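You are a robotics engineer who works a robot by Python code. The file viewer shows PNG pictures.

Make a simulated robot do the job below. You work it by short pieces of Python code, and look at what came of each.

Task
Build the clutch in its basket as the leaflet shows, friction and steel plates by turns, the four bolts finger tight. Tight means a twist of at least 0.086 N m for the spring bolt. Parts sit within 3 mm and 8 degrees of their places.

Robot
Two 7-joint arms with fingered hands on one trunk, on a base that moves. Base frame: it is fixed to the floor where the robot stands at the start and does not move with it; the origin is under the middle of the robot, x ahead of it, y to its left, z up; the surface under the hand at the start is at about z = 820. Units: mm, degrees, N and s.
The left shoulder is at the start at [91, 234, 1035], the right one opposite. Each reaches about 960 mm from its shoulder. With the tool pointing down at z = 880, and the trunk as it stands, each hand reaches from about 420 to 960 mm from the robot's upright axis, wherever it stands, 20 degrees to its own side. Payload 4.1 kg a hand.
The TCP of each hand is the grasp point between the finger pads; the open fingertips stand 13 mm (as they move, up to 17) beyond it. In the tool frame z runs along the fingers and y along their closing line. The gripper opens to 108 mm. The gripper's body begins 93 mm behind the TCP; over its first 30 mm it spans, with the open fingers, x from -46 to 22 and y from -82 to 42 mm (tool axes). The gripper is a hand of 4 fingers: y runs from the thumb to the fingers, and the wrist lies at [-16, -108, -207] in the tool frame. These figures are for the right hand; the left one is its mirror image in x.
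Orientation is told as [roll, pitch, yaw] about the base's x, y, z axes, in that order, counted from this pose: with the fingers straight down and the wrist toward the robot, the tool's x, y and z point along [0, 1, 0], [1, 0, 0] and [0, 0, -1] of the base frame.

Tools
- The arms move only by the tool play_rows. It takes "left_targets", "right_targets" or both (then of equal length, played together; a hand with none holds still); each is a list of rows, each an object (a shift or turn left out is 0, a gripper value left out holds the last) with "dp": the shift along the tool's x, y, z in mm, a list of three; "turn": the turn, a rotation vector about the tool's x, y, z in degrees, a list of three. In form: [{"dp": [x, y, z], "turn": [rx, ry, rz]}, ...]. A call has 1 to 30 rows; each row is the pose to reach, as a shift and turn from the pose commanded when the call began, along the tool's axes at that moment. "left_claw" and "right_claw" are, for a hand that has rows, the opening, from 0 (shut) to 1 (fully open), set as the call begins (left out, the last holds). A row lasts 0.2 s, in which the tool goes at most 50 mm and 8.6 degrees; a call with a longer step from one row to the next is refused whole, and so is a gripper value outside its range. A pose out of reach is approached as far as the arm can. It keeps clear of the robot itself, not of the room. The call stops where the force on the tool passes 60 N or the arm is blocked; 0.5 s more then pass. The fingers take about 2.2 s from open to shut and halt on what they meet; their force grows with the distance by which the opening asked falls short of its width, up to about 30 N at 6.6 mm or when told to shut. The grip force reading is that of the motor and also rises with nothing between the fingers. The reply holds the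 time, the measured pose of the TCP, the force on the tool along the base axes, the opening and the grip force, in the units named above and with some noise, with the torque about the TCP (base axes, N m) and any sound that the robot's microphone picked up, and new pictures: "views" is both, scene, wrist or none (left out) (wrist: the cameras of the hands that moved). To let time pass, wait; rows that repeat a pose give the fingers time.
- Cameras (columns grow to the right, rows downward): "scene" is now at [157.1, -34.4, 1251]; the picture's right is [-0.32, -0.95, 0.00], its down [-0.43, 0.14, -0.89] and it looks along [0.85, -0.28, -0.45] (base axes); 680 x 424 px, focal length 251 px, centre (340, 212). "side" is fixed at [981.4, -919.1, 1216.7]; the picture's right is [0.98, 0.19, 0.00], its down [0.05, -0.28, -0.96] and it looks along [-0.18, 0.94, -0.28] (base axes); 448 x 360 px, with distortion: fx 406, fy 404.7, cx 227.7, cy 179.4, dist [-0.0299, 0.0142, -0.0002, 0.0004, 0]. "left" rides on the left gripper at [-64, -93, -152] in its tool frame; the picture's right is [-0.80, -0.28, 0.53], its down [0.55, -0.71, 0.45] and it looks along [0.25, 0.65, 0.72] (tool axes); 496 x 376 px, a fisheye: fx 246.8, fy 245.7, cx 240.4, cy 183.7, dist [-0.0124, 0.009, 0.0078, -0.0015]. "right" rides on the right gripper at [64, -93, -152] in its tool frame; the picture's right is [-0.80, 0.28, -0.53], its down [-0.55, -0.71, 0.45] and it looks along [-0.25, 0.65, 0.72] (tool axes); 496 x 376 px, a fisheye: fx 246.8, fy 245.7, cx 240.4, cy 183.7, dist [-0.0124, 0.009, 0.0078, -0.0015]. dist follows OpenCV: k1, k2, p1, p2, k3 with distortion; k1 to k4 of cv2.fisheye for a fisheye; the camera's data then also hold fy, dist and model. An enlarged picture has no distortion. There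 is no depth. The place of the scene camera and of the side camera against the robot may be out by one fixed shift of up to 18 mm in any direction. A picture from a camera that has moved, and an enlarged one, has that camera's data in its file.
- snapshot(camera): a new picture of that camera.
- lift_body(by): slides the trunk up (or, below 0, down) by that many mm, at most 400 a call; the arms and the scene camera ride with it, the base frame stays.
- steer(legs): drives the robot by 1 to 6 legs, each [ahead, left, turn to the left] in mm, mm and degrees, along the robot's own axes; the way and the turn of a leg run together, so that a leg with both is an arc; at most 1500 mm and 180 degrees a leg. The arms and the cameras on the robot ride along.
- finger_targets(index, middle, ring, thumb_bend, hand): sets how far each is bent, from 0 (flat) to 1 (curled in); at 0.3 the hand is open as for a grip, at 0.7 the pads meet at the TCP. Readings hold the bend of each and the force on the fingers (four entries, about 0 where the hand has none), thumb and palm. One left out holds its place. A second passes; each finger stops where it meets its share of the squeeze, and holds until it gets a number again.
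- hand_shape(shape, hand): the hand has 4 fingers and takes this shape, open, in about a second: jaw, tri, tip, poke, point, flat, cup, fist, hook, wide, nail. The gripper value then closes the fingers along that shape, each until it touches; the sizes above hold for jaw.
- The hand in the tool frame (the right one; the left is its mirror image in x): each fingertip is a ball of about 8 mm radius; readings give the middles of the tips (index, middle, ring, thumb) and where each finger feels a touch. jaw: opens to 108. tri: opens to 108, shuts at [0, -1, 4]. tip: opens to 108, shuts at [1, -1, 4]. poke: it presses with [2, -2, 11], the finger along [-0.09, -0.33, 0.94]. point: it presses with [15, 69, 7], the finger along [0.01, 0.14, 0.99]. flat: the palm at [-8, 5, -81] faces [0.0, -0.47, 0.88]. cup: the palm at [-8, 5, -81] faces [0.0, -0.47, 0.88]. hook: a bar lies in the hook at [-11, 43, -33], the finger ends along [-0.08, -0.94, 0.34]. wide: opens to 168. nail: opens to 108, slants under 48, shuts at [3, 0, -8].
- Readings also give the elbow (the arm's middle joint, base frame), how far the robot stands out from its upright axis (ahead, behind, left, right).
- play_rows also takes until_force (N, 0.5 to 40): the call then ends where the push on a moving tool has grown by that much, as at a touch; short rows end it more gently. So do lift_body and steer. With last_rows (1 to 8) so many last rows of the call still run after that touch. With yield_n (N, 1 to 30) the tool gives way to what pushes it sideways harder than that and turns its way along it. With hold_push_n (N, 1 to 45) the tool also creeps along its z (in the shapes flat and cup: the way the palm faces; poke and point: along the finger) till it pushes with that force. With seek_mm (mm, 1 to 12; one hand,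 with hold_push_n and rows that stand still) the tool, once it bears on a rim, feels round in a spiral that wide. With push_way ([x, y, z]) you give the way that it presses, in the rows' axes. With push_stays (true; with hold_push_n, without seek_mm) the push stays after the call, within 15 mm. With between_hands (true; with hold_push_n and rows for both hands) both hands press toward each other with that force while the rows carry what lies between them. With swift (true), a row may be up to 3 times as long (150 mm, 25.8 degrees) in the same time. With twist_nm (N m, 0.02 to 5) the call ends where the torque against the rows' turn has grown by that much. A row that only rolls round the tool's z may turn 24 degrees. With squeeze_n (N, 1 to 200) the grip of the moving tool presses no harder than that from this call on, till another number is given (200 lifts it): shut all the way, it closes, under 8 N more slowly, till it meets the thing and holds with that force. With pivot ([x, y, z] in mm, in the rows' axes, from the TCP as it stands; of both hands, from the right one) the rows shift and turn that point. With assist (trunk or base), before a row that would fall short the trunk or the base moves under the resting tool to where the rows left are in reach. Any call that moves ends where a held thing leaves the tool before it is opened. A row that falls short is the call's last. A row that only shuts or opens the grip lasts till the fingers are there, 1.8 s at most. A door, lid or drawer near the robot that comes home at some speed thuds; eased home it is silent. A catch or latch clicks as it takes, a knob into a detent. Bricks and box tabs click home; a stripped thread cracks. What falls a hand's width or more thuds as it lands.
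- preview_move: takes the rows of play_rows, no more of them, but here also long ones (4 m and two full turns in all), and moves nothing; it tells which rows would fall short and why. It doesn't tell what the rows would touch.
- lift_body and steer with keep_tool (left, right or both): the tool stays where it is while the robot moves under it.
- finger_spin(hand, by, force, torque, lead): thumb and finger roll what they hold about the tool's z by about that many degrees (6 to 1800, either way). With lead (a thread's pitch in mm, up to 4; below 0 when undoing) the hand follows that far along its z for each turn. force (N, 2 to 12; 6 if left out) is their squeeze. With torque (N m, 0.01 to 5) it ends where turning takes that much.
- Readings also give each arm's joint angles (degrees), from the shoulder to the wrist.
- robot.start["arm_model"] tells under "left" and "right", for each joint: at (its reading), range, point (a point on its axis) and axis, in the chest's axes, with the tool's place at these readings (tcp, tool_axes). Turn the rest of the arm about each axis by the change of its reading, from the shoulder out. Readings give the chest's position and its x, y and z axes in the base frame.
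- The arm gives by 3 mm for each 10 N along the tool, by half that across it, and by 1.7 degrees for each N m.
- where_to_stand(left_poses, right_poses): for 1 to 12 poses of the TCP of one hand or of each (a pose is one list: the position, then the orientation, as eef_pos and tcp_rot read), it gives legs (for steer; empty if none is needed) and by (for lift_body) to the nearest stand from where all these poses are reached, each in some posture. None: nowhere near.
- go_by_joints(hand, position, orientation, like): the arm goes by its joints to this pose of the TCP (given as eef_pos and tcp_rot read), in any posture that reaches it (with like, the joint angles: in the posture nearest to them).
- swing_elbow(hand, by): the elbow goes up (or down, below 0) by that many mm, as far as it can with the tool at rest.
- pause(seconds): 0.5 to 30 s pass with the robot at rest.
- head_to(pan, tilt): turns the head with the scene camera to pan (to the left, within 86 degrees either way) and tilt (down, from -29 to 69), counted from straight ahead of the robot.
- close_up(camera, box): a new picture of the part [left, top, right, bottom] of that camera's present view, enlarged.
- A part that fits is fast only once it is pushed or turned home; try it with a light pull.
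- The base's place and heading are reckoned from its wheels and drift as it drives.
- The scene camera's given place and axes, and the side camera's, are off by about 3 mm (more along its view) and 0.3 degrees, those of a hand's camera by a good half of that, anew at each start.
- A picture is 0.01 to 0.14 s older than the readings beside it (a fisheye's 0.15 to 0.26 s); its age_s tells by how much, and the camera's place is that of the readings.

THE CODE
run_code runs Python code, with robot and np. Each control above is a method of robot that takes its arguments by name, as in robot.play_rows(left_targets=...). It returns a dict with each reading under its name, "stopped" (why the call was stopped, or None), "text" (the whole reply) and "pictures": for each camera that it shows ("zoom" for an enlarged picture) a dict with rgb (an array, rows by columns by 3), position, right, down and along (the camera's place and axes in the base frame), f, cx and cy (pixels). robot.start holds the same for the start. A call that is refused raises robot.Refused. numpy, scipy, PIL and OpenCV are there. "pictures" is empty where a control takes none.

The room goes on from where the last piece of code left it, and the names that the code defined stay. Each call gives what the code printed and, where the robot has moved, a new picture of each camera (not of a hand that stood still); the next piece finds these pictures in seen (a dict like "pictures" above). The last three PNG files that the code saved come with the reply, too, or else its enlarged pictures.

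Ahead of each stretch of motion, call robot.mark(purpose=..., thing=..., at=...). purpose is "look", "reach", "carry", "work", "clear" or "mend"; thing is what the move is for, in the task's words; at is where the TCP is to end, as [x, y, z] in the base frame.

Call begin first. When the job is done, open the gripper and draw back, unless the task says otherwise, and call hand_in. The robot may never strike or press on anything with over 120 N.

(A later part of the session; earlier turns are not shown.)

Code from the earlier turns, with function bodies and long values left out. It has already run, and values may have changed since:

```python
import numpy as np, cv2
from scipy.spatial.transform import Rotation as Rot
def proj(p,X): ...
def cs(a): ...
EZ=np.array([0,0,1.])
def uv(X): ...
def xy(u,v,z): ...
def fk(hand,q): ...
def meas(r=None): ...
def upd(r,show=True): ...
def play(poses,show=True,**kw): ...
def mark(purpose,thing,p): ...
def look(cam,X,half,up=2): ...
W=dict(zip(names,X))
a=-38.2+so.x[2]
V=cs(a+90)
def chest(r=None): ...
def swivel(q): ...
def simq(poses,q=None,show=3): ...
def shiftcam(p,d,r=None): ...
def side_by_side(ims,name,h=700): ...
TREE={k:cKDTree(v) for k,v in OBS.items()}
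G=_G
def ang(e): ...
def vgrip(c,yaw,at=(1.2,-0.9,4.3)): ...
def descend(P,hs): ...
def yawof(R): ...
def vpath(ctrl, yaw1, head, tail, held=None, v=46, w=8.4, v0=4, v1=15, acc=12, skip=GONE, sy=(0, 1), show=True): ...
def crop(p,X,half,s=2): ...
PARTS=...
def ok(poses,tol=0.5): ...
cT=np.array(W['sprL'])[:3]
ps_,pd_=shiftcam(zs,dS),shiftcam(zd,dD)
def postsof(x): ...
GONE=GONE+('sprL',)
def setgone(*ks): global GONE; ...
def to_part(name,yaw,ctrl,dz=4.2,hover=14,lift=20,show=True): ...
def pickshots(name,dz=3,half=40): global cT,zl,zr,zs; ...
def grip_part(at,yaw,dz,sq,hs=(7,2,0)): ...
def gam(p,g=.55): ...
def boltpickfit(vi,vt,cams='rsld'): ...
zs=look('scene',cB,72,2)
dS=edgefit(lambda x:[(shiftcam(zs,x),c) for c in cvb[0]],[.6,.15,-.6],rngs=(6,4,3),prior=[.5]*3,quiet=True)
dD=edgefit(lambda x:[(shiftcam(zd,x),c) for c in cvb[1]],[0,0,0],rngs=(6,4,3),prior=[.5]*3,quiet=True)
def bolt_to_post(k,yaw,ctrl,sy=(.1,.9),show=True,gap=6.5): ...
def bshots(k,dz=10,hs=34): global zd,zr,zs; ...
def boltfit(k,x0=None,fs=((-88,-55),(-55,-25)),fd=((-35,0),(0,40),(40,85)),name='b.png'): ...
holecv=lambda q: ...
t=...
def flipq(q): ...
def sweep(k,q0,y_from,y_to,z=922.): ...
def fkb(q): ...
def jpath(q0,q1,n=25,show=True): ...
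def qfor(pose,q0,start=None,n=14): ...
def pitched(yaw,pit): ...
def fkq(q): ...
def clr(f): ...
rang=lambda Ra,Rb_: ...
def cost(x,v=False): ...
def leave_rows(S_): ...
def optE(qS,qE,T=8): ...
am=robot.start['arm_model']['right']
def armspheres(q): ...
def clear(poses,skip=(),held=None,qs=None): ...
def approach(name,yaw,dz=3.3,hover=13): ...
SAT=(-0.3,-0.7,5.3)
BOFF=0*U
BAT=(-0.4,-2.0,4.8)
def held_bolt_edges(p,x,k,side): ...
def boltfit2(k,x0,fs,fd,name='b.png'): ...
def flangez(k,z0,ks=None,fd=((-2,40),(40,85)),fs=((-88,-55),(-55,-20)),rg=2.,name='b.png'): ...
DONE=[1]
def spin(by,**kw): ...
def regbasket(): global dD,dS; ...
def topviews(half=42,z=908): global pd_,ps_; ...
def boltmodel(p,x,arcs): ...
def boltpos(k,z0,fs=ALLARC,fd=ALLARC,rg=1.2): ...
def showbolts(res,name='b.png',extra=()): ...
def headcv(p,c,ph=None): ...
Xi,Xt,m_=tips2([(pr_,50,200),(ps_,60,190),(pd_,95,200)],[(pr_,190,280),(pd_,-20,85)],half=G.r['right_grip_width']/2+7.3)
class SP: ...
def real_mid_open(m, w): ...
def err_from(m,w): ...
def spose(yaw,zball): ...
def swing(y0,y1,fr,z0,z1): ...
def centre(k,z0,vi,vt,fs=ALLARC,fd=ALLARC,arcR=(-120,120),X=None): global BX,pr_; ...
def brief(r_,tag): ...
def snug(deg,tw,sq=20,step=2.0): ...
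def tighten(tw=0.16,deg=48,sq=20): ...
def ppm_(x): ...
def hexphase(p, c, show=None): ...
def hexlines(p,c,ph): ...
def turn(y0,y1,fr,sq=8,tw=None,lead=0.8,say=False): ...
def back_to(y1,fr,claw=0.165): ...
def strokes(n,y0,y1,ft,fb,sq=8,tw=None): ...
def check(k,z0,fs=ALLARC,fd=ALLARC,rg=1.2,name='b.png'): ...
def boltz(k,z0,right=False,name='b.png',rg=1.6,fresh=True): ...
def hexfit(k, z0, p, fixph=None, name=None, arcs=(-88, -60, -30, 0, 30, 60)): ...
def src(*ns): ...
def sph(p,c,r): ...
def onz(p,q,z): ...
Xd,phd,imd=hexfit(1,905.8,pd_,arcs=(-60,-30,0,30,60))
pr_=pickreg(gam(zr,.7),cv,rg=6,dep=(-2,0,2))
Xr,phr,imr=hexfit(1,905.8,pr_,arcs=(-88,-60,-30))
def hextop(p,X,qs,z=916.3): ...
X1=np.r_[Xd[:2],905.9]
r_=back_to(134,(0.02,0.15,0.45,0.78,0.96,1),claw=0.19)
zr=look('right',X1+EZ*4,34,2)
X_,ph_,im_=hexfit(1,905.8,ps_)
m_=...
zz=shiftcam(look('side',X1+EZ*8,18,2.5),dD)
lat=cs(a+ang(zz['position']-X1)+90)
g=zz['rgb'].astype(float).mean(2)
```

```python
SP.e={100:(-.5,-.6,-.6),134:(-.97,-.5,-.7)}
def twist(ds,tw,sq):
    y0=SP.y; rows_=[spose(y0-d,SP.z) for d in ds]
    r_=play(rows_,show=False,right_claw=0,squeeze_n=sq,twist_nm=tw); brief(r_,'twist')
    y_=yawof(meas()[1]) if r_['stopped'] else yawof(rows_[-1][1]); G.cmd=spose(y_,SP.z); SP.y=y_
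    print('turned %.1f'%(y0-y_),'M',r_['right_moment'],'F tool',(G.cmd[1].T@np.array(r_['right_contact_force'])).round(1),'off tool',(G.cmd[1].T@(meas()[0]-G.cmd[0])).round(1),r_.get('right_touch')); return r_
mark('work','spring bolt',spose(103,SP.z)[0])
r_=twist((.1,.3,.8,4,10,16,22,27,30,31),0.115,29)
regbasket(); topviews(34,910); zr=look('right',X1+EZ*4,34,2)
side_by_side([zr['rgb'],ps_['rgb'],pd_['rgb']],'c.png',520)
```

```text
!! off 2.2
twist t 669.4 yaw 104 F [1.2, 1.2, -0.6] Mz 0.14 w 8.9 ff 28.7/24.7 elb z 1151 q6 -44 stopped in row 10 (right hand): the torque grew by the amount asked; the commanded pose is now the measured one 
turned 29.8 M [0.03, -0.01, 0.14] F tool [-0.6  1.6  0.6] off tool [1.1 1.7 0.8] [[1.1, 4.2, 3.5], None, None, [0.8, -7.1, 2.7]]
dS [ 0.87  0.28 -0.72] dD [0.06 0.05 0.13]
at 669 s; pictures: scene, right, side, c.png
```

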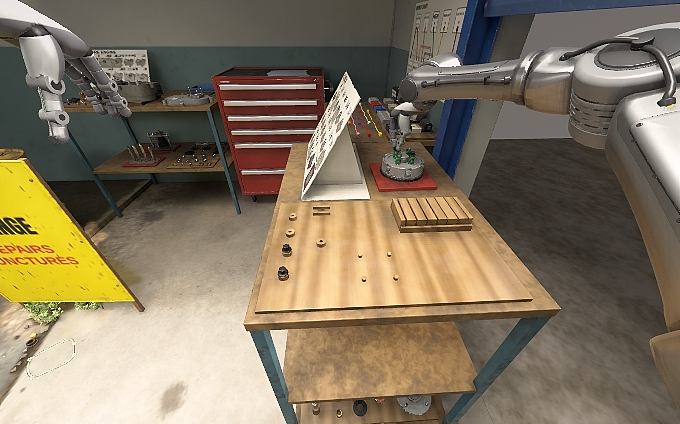

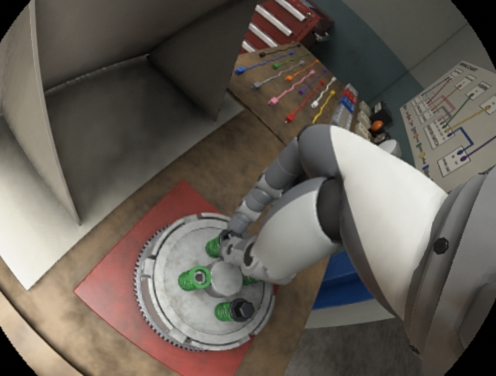

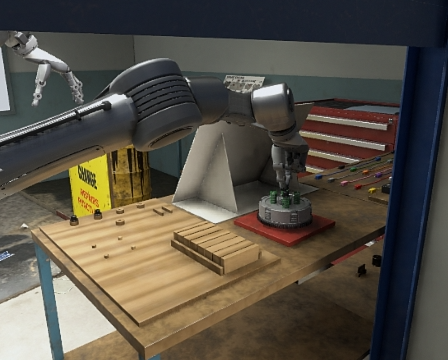

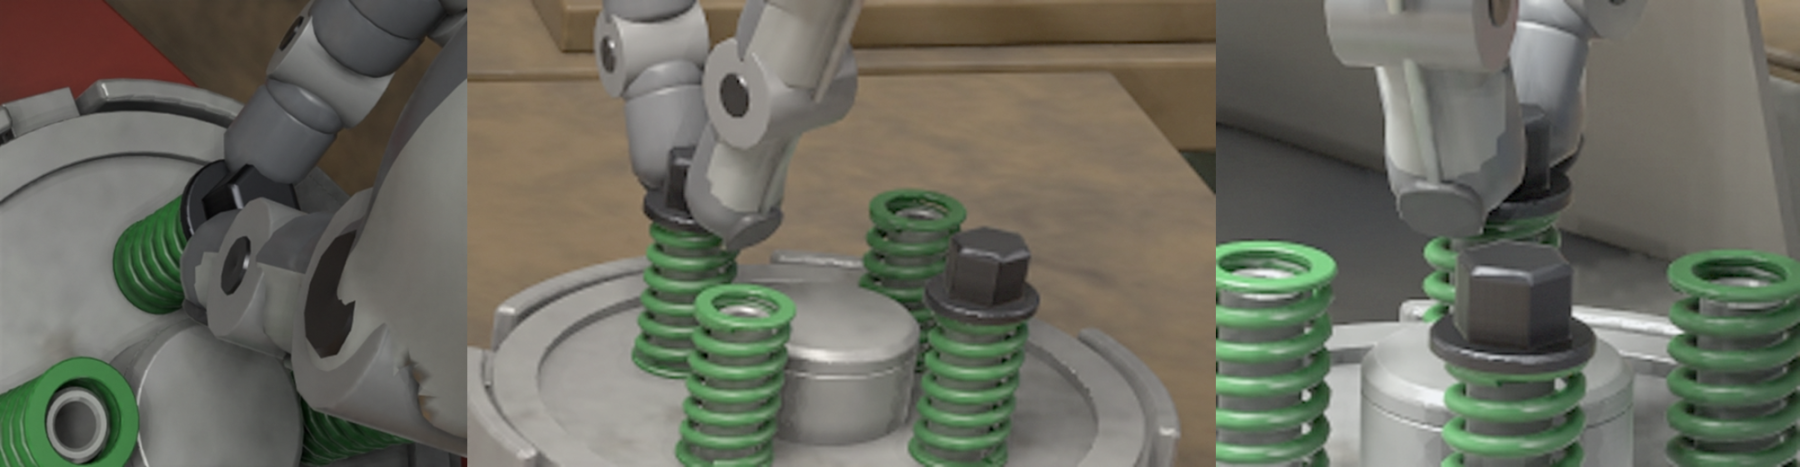

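```python
G.cmd=meas(); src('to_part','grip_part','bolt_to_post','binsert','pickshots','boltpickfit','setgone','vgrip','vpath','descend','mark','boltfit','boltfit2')
print(SAT,BAT,BOFF,PARTS)
```

```text
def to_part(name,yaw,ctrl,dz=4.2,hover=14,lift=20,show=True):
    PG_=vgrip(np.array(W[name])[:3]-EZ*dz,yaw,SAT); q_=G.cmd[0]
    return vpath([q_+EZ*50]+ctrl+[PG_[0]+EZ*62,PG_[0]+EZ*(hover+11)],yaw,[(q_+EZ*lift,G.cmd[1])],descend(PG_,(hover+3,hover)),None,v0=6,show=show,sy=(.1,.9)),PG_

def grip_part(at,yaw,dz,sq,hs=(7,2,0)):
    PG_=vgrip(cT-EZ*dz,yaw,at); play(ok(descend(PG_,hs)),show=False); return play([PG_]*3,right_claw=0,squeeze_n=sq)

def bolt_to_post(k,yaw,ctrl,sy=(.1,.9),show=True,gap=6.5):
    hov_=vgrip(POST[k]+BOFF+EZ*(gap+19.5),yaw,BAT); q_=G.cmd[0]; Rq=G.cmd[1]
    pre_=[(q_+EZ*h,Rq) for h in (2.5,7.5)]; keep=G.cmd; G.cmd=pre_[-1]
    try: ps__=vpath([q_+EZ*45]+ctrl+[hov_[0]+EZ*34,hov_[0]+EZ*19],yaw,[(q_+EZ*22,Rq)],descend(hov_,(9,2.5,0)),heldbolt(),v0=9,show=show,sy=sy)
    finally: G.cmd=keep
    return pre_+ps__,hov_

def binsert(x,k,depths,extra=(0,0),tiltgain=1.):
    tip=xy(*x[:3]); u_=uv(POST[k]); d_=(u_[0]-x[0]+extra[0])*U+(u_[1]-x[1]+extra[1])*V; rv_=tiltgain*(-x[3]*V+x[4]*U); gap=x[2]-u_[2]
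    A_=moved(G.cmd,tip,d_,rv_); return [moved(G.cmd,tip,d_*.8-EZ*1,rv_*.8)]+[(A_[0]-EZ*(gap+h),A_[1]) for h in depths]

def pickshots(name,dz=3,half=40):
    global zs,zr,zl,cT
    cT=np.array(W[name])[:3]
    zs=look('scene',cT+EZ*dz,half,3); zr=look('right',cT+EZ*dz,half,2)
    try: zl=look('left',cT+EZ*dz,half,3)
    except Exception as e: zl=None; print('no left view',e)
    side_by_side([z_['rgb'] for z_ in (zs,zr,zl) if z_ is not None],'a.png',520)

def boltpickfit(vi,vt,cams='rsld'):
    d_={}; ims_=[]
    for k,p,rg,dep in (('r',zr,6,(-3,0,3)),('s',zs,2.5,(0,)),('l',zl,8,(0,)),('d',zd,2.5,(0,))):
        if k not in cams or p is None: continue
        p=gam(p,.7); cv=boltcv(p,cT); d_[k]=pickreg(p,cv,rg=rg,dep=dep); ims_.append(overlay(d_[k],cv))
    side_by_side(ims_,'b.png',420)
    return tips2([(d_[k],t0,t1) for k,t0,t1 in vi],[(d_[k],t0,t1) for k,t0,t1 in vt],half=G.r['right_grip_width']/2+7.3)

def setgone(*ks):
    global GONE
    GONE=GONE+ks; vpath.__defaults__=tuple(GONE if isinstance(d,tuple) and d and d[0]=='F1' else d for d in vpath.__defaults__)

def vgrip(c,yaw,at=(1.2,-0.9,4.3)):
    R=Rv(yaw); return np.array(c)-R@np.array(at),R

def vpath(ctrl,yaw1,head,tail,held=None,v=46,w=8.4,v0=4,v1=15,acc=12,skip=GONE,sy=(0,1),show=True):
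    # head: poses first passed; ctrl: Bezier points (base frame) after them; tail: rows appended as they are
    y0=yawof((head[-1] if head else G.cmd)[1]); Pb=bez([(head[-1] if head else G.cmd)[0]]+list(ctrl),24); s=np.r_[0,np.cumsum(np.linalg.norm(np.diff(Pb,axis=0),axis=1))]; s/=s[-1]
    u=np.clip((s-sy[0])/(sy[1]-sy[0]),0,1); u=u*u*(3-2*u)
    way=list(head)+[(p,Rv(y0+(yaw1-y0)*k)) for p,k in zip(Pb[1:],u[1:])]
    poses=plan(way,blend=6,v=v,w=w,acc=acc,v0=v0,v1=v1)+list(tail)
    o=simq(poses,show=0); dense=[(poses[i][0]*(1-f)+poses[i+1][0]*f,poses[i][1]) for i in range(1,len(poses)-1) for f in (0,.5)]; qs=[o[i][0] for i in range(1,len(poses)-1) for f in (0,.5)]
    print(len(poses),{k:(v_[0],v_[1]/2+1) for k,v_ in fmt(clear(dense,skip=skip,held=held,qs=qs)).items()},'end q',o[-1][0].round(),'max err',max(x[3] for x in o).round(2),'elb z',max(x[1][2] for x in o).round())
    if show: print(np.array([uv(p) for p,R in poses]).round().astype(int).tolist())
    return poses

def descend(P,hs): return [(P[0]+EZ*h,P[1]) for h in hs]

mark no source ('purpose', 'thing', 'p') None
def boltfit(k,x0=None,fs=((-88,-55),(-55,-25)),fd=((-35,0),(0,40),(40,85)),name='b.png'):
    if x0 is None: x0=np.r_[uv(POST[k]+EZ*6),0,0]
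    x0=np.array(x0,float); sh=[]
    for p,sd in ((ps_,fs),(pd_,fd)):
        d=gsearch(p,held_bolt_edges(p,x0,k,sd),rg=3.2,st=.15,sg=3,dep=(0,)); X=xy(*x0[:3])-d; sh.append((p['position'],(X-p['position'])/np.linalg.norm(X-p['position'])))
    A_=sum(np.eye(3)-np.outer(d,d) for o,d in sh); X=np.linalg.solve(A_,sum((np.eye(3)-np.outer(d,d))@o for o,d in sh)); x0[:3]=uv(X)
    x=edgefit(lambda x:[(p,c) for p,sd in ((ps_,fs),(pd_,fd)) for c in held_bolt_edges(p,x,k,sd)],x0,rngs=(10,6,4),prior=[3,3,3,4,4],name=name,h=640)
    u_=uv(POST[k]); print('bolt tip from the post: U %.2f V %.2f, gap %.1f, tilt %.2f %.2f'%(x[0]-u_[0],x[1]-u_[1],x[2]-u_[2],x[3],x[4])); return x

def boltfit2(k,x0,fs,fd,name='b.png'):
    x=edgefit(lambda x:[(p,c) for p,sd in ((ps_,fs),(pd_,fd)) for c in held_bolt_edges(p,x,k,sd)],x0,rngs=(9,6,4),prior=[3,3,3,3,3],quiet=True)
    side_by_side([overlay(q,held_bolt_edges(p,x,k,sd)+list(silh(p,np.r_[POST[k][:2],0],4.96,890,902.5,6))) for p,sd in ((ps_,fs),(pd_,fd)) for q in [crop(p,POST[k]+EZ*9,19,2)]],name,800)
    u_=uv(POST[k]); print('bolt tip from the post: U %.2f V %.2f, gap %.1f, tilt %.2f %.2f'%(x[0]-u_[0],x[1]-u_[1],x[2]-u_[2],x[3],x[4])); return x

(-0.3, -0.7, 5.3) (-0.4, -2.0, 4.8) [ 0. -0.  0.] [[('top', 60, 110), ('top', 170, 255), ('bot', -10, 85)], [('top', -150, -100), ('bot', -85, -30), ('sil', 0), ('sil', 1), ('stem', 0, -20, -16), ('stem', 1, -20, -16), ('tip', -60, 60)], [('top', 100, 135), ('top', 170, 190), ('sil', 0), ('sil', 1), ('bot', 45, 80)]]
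at 669 s; pictures: none, as the robot has not moved
```

```python
SAT=(-0.5,-2,4.9); print(GONE, uv(np.array(W['b3'])[:3]), uv(np.array(W['b4'])[:3]))
poses,PG=to_part('b3',120,[xy(375,330,942),xy(225,215,910)],dz=3.3,hover=13)
o=simq(poses,show=3)
print(uv(TREE['door'].data).min(0),uv(TREE['door'].data).max(0))
```

```text
('F1', 'F2', 'F3', 'F4', 'S1', 'S2', 'S3', 'parts', 'sprL', 'sprM', 'sprF', 'sprN', 'b1', 'b2') [ 63.09 147.43 852.38] [ 63.47  87.85 852.34]
16 {'ha/table': (26.4, 14.5), 'ha/basket': (30.2, 1.0), 'ha/b3': (3.7, 14.5), 'ha/post1': (11.6, 1.0), 'ha/post2': (28.7, 1.5), 'ha/post3': (34.8, 1.5), 'ar/door': (-26.5, 6.0)} end q [ 120.   45. -111.  130.   57.  -49.  102.] max err 0.0 elb z 1251.0
[[364, 502, 929], [363, 491, 946], [358, 457, 949], [346, 415, 946], [327, 374, 942], [303, 337, 937], [275, 302, 931], [244, 269, 926], [211, 240, 920], [175, 213, 915], [138, 189, 909], [102, 168, 901], [74, 154, 892], [62, 149, 878], [62, 149, 870], [62, 149, 867]]
q [ 104   51 -106   61  108  -46   21] elb [ 492.   67. 1151.] wr [ 409.  401. 1134.] e 0.0 sw -124
q [ 115   62 -115   90   97  -42   41] elb [ 545.   13. 1209.] wr [ 389.  314. 1153.] e 0.0 sw -125
q [ 122   67 -120  116   80  -40   63] elb [ 567.  -22. 1236.] wr [ 329.  206. 1138.] e 0.0 sw -124
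q [ 123   61 -116  128   68  -42   81] elb [ 532.   -6. 1247.] wr [ 241.  125. 1122.] e 0.0 sw -125
q [ 123   48 -111  131   62  -48   98] elb [ 449.   29. 1248.] wr [ 142.   69. 1099.] e 0.0 sw -127
q [ 120   45 -111  130   57  -49  102] elb [ 434.   44. 1232.] wr [ 130.   63. 1074.] e 0.0 sw -127
Traceback (most recent call last):
  File "code304", line 4, in <module>
    print(uv(TREE['door'].data).min(0),uv(TREE['door'].data).max(0))
          ~~^^^^^^^^^^^^^^^^^^^
  File "code12", line 3, in uv
    def uv(X): d=np.array(X)-O; return np.array([d@U,d@V,d[2]])
                                       ~~~~~~~~^^^^^^^^^^^^^^^^
ValueError: setting an array element with a sequence. The requested array has an inhomogeneous shape after 1 dimensions. The detected shape was (3,) + inhomogeneous part.
at 669 s; pictures: none, as the robot has not moved
```

```python
def lower_q(q,pose,zt):
    c,Rc=chest(); q=simq([pose],q=np.array(q,float),show=0)[0][0]
    for i in range(400):
        e0=fk('right',q); J=np.zeros((6,7)); ez=np.zeros(7)
        for j in range(7):
            dq=np.zeros(7); dq[j]=.01; e1=fk('right',q+dq); J[:3,j]=(e1[0]-e0[0])/.01; J[3:,j]=Rot.from_matrix(e1[1]@e0[1].T).as_rotvec()/.01*300; ez[j]=((Rc@(e1[2][3]-e0[2][3]))[2])/.01
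        n=np.linalg.svd(J)[2][-1]; n*=-np.sign(n@ez); z=(Rc@e0[2][3]+c)[2]
        if z<=zt: break
        q=simq([pose],q=q+n*1.0,show=0)[0][0]
    return q
up=(G.cmd[0]+EZ*26,G.cmd[1])
for zt in (1100,1070,1040):
    q2=lower_q(G.r['right_joint angles'],up,zt); o=simq(poses[1:],q=q2,show=0)
    print(zt,q2.round(),'sw',round(swivel(q2)),{k:(float(v[0]),v[1]) for k,v in clear(poses[1:],qs=[x[0] for x in o],skip=GONE).items() if k[0]=='arm'},'max elb',max(x[1][2] for x in o).round(),'end q',o[-1][0].round(),'min|q6|',min(abs(x[0][5]) for x in o).round())
print([(round(l),round(h)) for l,h in am['range']])
```

```text
1100 [ 93.  51. -78.  60.  88. -60.  22.] sw -95 {} max elb 1127.0 end q [ 96.  45. -83. 131.  58. -73.  88.] min|q6| 60.0
1070 [ 88.  50. -65.  60.  79. -66.  22.] sw -81 {} max elb 1074.0 end q [ 86.  42. -72. 130.  57. -83.  83.] min|q6| 67.0
1040 [ 82.  46. -51.  59.  70. -72.  19.] sw -66 {} max elb 1039.0 end q [ 76.  37. -61. 130.  54. -93.  77.] min|q6| 74.0
[(-66, 170), (-23, 147), (-147, 147), (2, 144), (-164, 164), (-115, 115), (-172, 172)]
at 669 s; pictures: none, as the robot has not moved
```

```python
DONE=[3,1]
mark('clear','spring bolt',G.cmd[0]+EZ*26)
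r_=play(descend(G.cmd,(0,.2,1.5,9,20,26)),show=False,right_claw=0.2); brief(r_,'rise')
r_=robot.swing_elbow(hand='right',by=-72); upd(r_,False); brief(r_,'elbow'); print(r_['right_joint angles'],meas()[0]-G.cmd[0])
regbasket(); topviews(34,910)
side_by_side([ps_['rgb'],pd_['rgb']],'c.png',560)
```

```text
rise t 672.3 yaw 104 F [0.9, -0.7, 0.3] Mz 0.04 w 21.6 ff 0.0/0.0 elb z 1158 q6 -48  
elbow t 673.7 yaw 104 F [-1.1, 0.5, 0.1] Mz 0.02 w 21.6 ff 0.1/0.0 elb z 1091 q6 -62  
[91.1, 51.6, -73.3, 61.8, 84.8, -62.2, 23.1] [ 0.5 -0.1 -1.2]
dS [ 0.79  0.27 -0.84] dD [0.07 0.03 0.11]
at 674 s; pictures: scene, right, side, c.png
```

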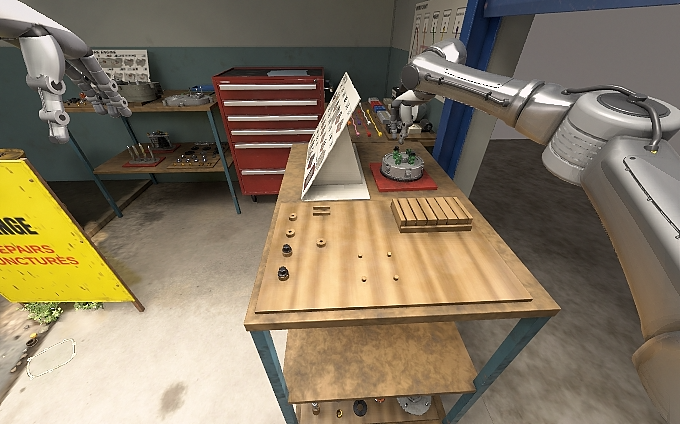

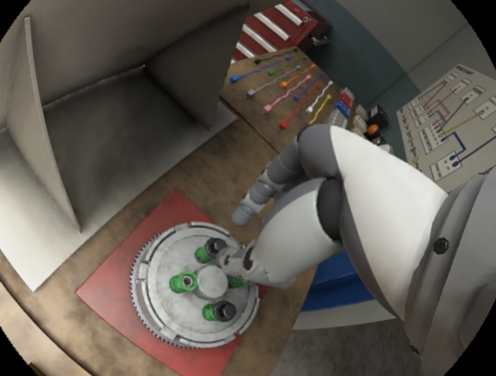

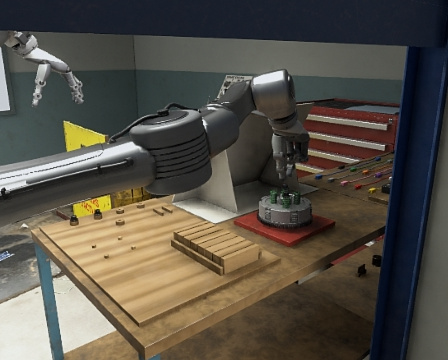

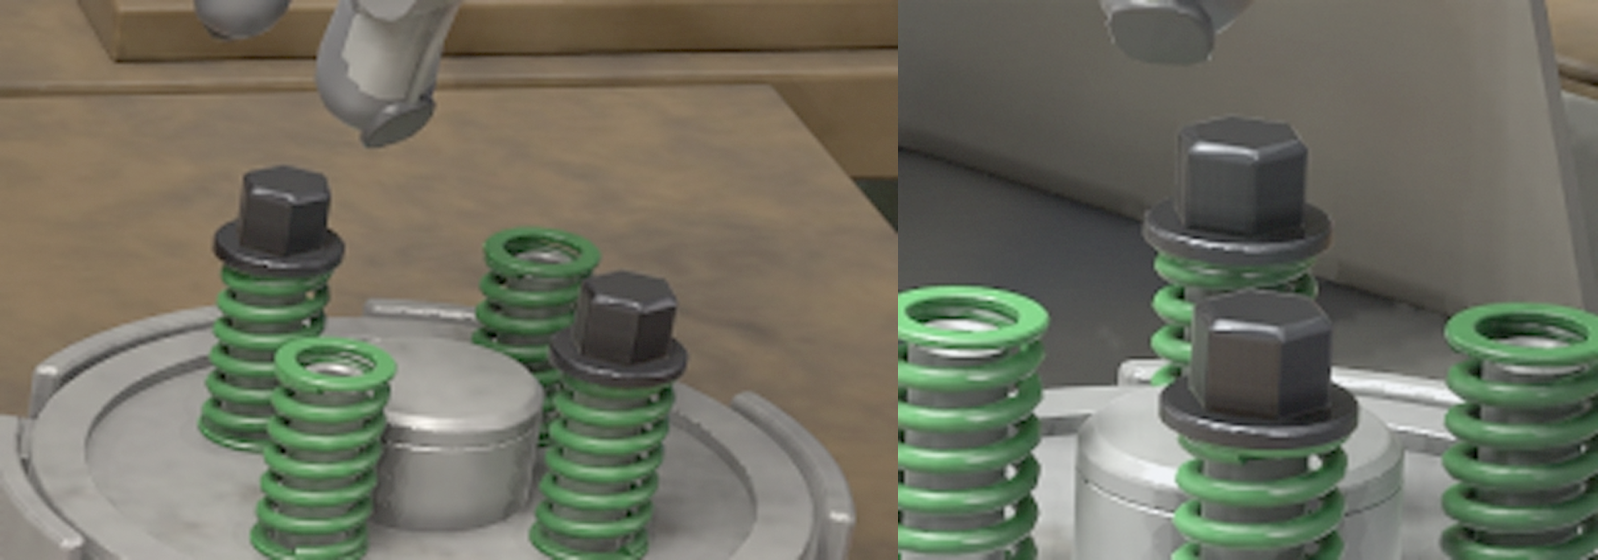

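```python
x1,_=boltpos(1,905.8,rg=1.8); x3,_=boltpos(3,905.8,rg=1.8)
for k in (1,3):
    for p in (pd_,ps_): hexfit(k,905.8,p)
c_=(x1+x3)/2; ph=np.degrees(np.arctan2(*(x1-x3)[1::-1]))-90; print(c_.round(2),round(ph,2),np.linalg.norm(x1-x3).round(2))
print([TREE['post%d'%k].data[:,2].max().round(1) for k in range(4)])
PG=vgrip(np.array(W['b3'])[:3]-EZ*3.3,120,SAT); q_=G.cmd[0]
poses=vpath([q_+EZ*6-V*25,xy(372,330,945),xy(225,215,912),PG[0]+EZ*62,PG[0]+EZ*24],120,[],descend(PG,(16,13)),None,v0=8,sy=(.1,.9))
```

```text
bolt 1 [365.35 499.22 905.88] radius 27.87 phase 42.57, over the spring top 0.08
bolt 3 [404.   458.63 906.21] radius 28.19 phase 44.60, over the spring top 0.41
bolt 1 flats at 53.0 flange z 905.80 sideways 0.70
bolt 1 flats at 52.0 flange z 905.70 sideways 0.21
bolt 3 flats at 54.0 flange z 905.80 sideways -0.21
bolt 3 flats at 57.0 flange z 905.60 sideways -0.70
[384.67 478.93 906.05] 43.59 56.05
[np.float64(906.0), np.float64(921.6), np.float64(906.0), np.float64(916.8)]
16 {'ha/table': (26.4, 14.5), 'ha/basket': (29.1, 1.5), 'ha/b3': (3.7, 14.5), 'ha/post1': (16.2, 1.0), 'ha/post2': (25.8, 1.5), 'ha/post3': (32.6, 1.0)} end q [ 92.  45. -79. 130.  58. -77.  86.] max err 0.0 elb z 1107.0
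[[364, 490, 944], [362, 467, 945], [355, 434, 944], [340, 394, 941], [320, 357, 937], [295, 322, 933], [267, 290, 929], [236, 260, 924], [203, 233, 919], [169, 208, 914], [133, 185, 908], [99, 166, 901], [73, 154, 892], [62, 149, 878], [62, 149, 870], [62, 149, 867]]
at 674 s; pictures: none, as the robot has not moved
```

```python
HUBX=[384.6,478.85,903.7,43.6]; POST=postsof(HUBX)
mark('reach','spring bolt',PG[0])
r_=play(ok(poses),show=False,right_claw=0.2); brief(r_,'at b3')
r_=robot.pause(seconds=0.5); upd(r_,False); print(meas()[0]-G.cmd[0])
pickshots('b3',3,34); zd=look('side',cT+EZ*3,34,4)
Xi,Xt,m_=boltpickfit([('r',50,200),('s',50,170),('l',-20,130),('d',60,175)],[('r',190,280),('s',100,170),('l',100,250),('d',-20,50)])
```

```text
at b3 t 677.7 yaw 120 F [-0.1, -0.5, -0.3] Mz -0.01 w 21.6 ff 0.1/0.0 elb z 1075 q6 -78  
[ 1.52 -0.31  0.42]
gsearch [ 0.78 -0.25 -0.75 -3.  ] next [ 0.73 -0.5   0.5   0.  ]
reg [-1.55 -1.64  2.47] in cam axes [-0.26 -0.55 -3.29]
gsearch [ 0.62 -0.25  0.    0.  ] next [ 0.29 -1.5   0.    0.  ]
reg [-0.23  0.01 -0.08] in cam axes [-0.19  0.15 -0.07]
gsearch [0.91 0.   0.25 0.  ] next [0.64 1.25 0.   0.  ]
reg [-0.41  0.14  0.1 ] in cam axes [-0.36  0.26 -0.04]
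gsearch [0.75 0.   0.5  0.  ] next [ 0.44 -1.25  0.5   0.  ]
reg [-0.1  -0.22 -0.47] in cam axes [-0.15  0.51 -0.05]
ball miss [np.float64(0.07), np.float64(0.05), np.float64(0.14), np.float64(0.2)] tool [-1.41 15.96  3.45]
ball miss [np.float64(0.06), np.float64(1.1), np.float64(0.41), np.float64(0.76)] tool [ -2.53 -20.35   3.88]
middle in commanded tool axes [-1.97 -2.19  3.67]
at 678 s; pictures: scene, right, side, b.png, a.png
```

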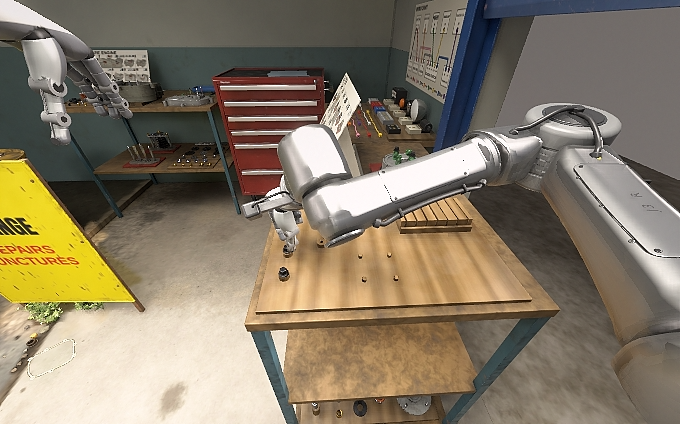

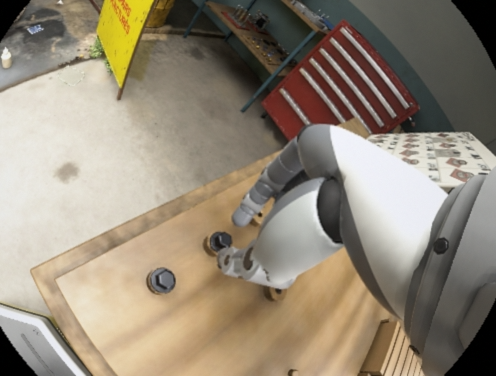

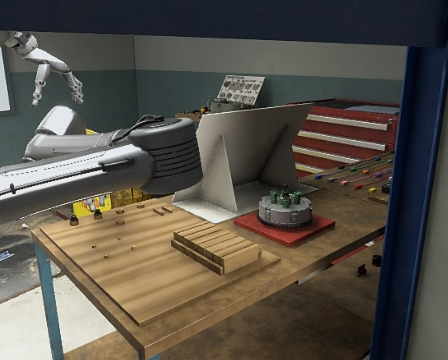

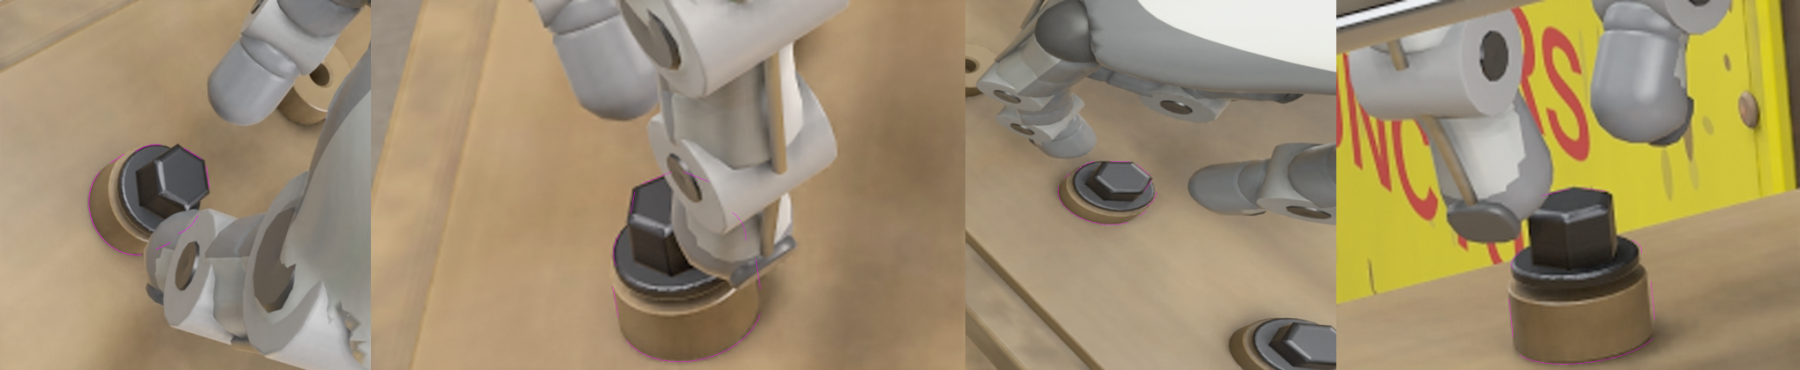

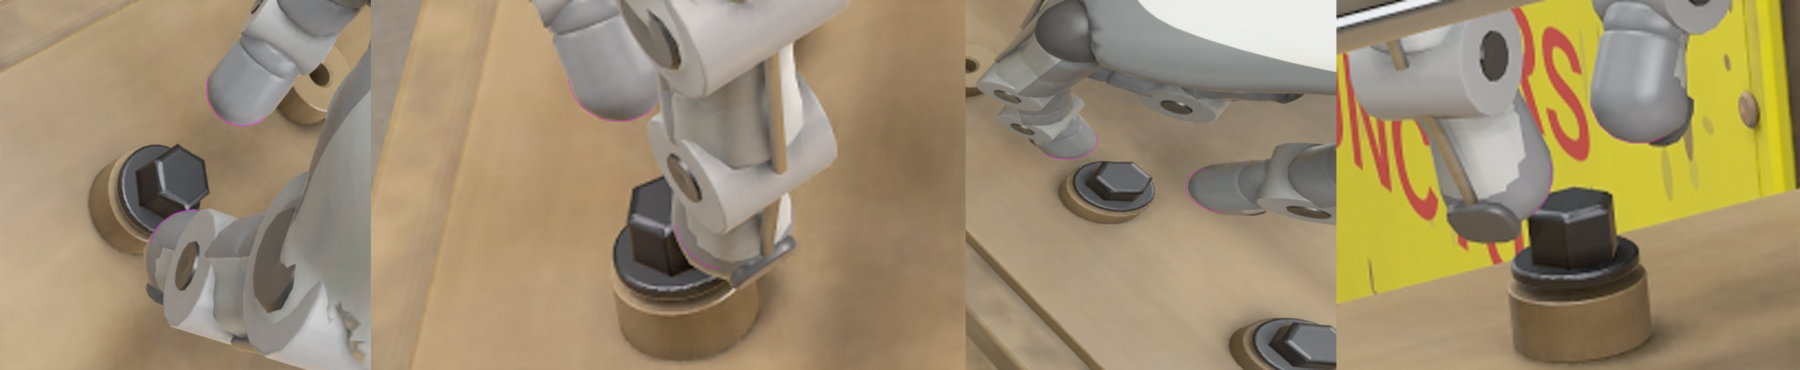

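```python
at_=(m_[0]+.6,m_[1]-.3,m_[2])
mark('reach','spring bolt',vgrip(cT-EZ*3.3,120,at_)[0])
r_=grip_part(at_,120,3.3,10); brief(r_,'grip'); print(r_.get('right_touch'),r_['right_fingertips'])
setgone('b3'); BAT=(at_[0],at_[1],at_[2]); BOFF=1.2*V
poses,hov=bolt_to_post(0,110,[xy(245,225,905),xy(400,350,935)],gap=7,sy=(.2,.95))
pickshots('b3',3,34)
```

```text
t 681.0 stop None | uv [ 61.19 149.06 852.5 ] rpy [  0.    -0.2  119.89] F [0.2, 0.5, 0.3] M [-0.01, -0.03, 0.0] w 8.9 ff [9.1, 0.0, 0.0, 0.0, 9.2, 0.0]
   tips [[1.2, 11.7, 3.2], [-8.8, -2.7, -60.8], [-27.1, -5.8, -69.5], [0.8, -11.5, 2.7]] q [89.2, 43.7, -78.2, 131.1, 54.9, -78.1, 86.8] elb [ 473.   94. 1068.] chest z 999.0
   >> right_mean force: [-0.03, 0.04, -0.01] | right_touch: [[0.9, 5.3, 4.0], -, -, [1.4, -5.9, 3.8]] | right joints allow a turn about the tool's z of: [120.0, -240.0]
grip t 681.0 yaw 120 F [0.2, 0.5, 0.3] Mz 0.00 w 8.9 ff 9.1/9.2 elb z 1068 q6 -78  
[[0.9, 5.3, 4.0], None, None, [1.4, -5.9, 3.8]] [[1.2, 11.7, 3.2], [-8.8, -2.7, -60.8], [-27.1, -5.8, -69.5], [0.8, -11.5, 2.7]]
17 {'ha/basket': (19.8, 15.5), 'ha/post0': (16.6, 15.5), 'ha/post1': (23.0, 15.5), 'ha/post2': (32.5, 10.5), 'ha/post3': (21.4, 15.5), 'ha/boss': (29.7, 15.5), 'he/table': (31.6, 1.0), 'he/basket': (7.1, 15.5), 'he/post0': (4.1, 15.5), 'he/post1': (21.7, 15.5), 'he/post2': (26.1, 11.0), 'he/post3': (11.6, 11.0), 'he/boss': (19.0, 15.5)} end q [ 89.  52. -71.  56.  90. -62.   9.] max err 0.0 elb z 1099.0
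[[61, 149, 875], [82, 159, 886], [115, 175, 893], [153, 197, 900], [191, 222, 906], [227, 248, 912], [261, 276, 918], [293, 307, 925], [323, 340, 931], [350, 375, 939], [373, 413, 946], [391, 451, 952], [400, 482, 956], [403, 501, 953], [403, 501, 943], [403, 501, 936], [403, 501, 934]]
at 681 s; pictures: scene, right, side, a.png
```

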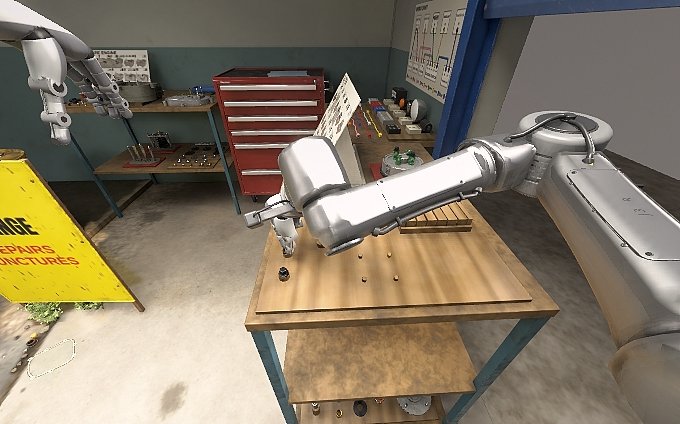

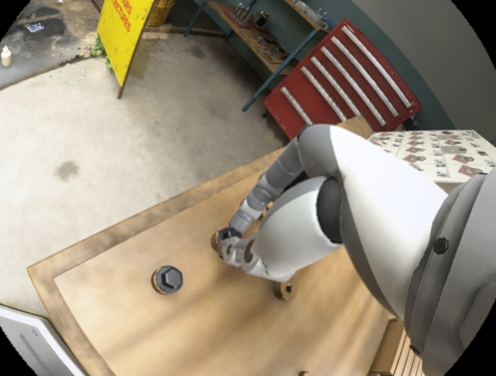

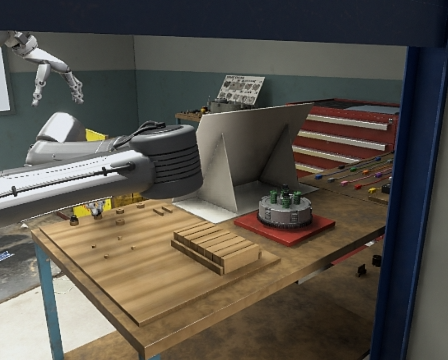

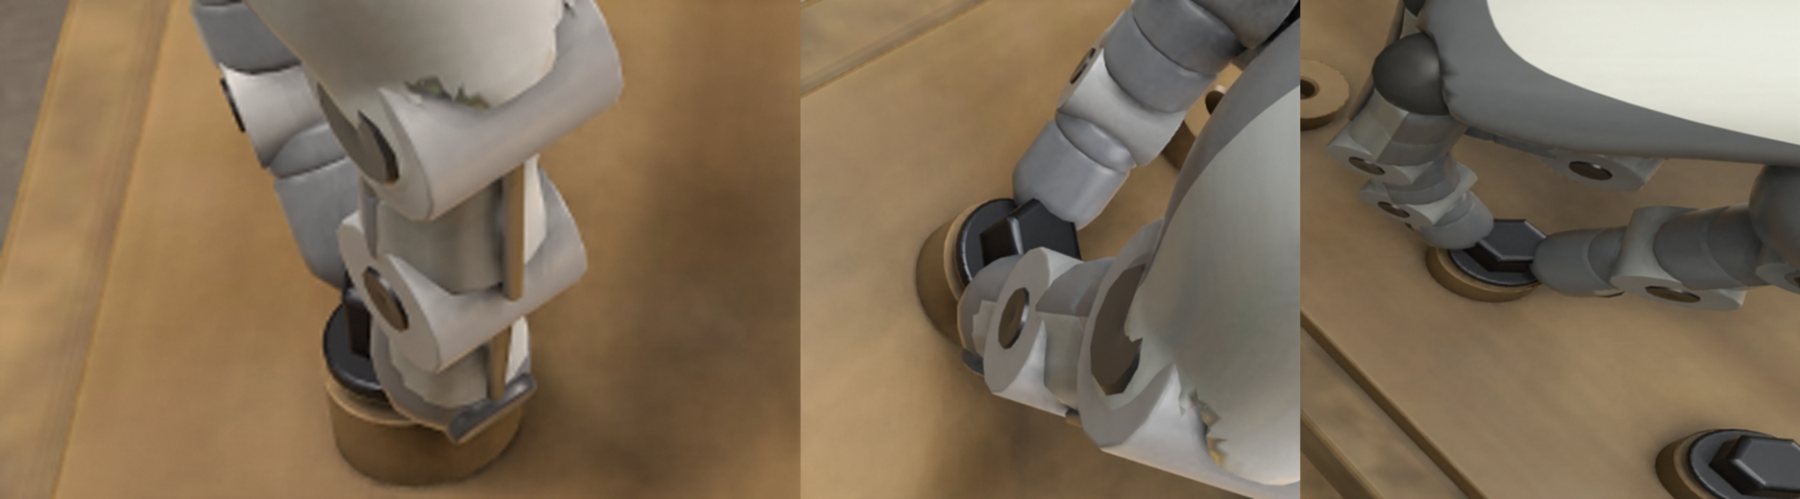

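```python
poses,hov=bolt_to_post(0,102,[xy(245,225,908),xy(402,350,948)],gap=7,sy=(.2,.95),show=False)
mark('carry','spring bolt',hov[0]-EZ*12)
r_=play(ok(poses),show=False); brief(r_,'over post 0')
r_=robot.pause(seconds=0.5); upd(r_,False); print(meas()[0]-G.cmd[0])
regbasket(); topviews(34,912); bshots(0)
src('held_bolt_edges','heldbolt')
```

```text
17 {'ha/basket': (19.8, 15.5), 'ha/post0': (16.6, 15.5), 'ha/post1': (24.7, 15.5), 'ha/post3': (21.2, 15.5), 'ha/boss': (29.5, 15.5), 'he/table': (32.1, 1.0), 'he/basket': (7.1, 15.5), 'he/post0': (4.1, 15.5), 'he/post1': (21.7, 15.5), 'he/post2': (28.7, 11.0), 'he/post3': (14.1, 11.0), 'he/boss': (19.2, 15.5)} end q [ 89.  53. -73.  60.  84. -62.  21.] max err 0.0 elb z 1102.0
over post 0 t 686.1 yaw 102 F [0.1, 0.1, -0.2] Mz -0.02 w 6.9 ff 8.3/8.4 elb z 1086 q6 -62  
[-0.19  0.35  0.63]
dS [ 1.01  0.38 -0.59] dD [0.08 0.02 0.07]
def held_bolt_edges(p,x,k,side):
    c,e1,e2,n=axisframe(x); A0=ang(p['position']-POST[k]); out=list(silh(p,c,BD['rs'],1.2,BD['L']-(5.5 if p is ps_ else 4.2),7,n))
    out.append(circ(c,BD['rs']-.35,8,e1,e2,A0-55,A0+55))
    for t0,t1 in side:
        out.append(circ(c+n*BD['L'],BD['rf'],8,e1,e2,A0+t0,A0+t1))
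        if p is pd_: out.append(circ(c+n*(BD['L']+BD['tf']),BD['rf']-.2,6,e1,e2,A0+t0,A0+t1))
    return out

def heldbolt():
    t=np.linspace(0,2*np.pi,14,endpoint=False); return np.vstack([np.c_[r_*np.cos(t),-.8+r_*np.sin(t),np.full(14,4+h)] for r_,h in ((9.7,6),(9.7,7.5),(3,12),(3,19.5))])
at 687 s; pictures: scene, right, side, a.png
```

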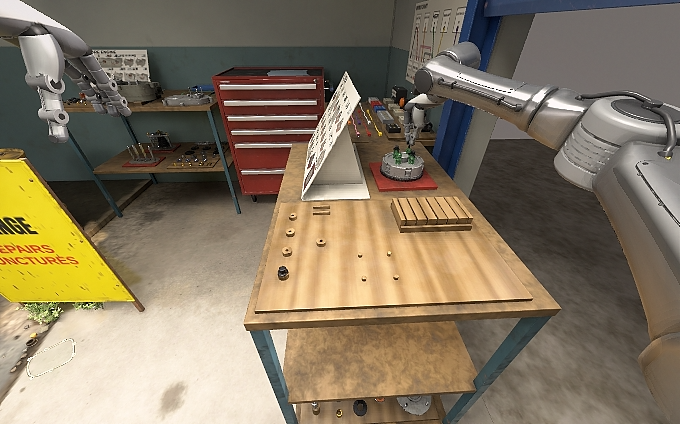

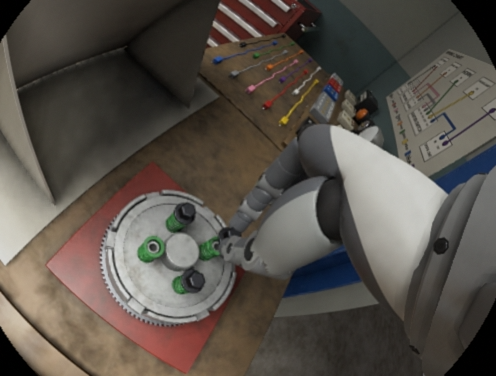

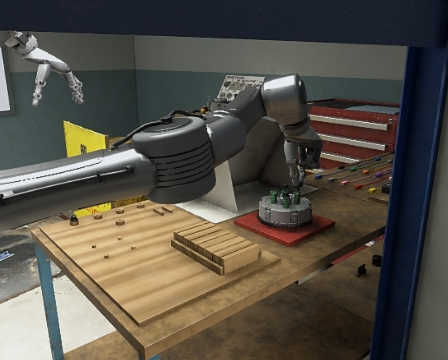

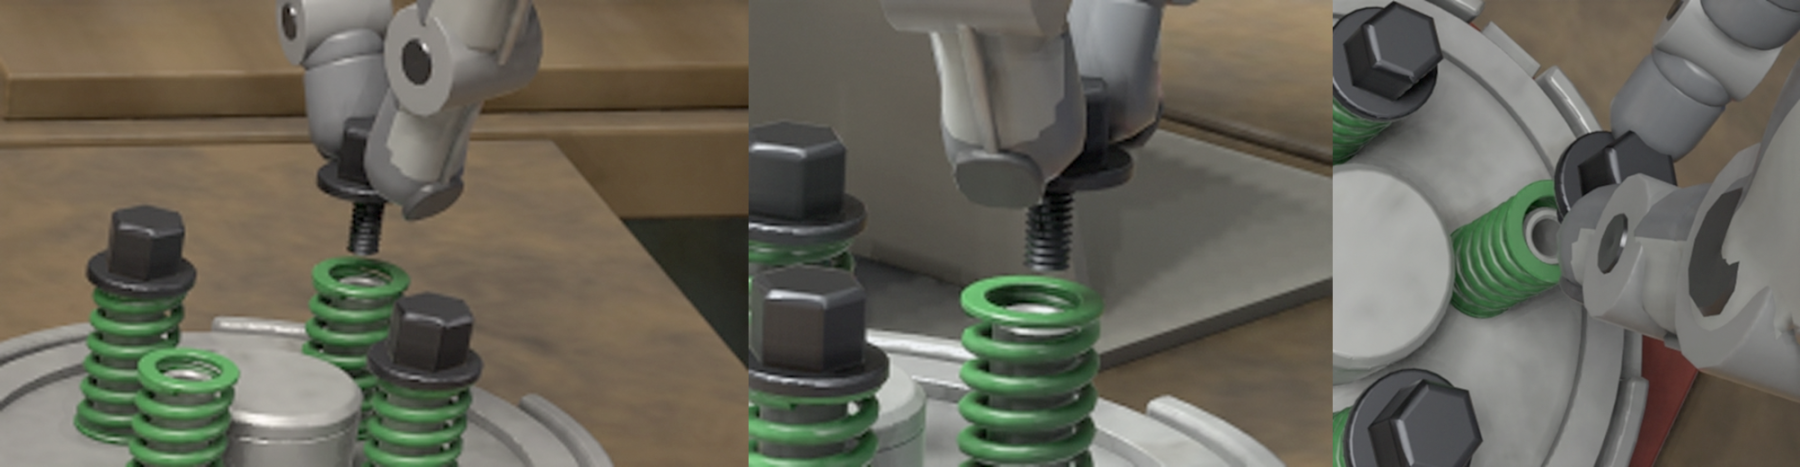

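```python
ps_=shiftcam(gam(zs,.6),dS); pd_=shiftcam(gam(zd,.6),dD)
fs=((-88,-55),(-55,-20)); fd=((5,40),(40,85))
xb=boltfit(0,np.r_[uv(POST[0]+EZ*7)+[0,1,0],0,0],fs,fd)
xb=boltfit2(0,xb,fs,fd,name='c.png')
x1,_=boltpos(1,905.8,fd=((0,50),(50,88)),rg=1.5); x3,_=boltpos(3,905.8,fd=((0,50),(50,88)),rg=1.5); print(uv(POST[1]),uv(POST[3]))
```

```text
gsearch [ 0.98  1.3  -0.8   0.  ] next [ 0.78  0.85 -1.85  0.  ]
gsearch [ 0.84 -0.2  -0.95  0.  ] next [ 0.64 -0.35  1.15  0.  ]
fit [404.2  500.6  909.34  -0.05  -0.56] med 0.97 n 99
bolt tip from the post: U -0.68 V 2.44, gap 5.6, tilt -0.05 -0.56
bolt tip from the post: U -0.67 V 2.46, gap 5.6, tilt -0.06 -0.64
bolt 1 [365.4  498.92 906.06] radius 27.61 phase 42.91, over the spring top 0.26
bolt 3 [403.5  458.97 905.8 ] radius 27.60 phase 44.38, over the spring top 0.00
[365.29 499.13 903.7 ] [403.91 458.57 903.7 ]
at 687 s; pictures: b.png, c.png
```

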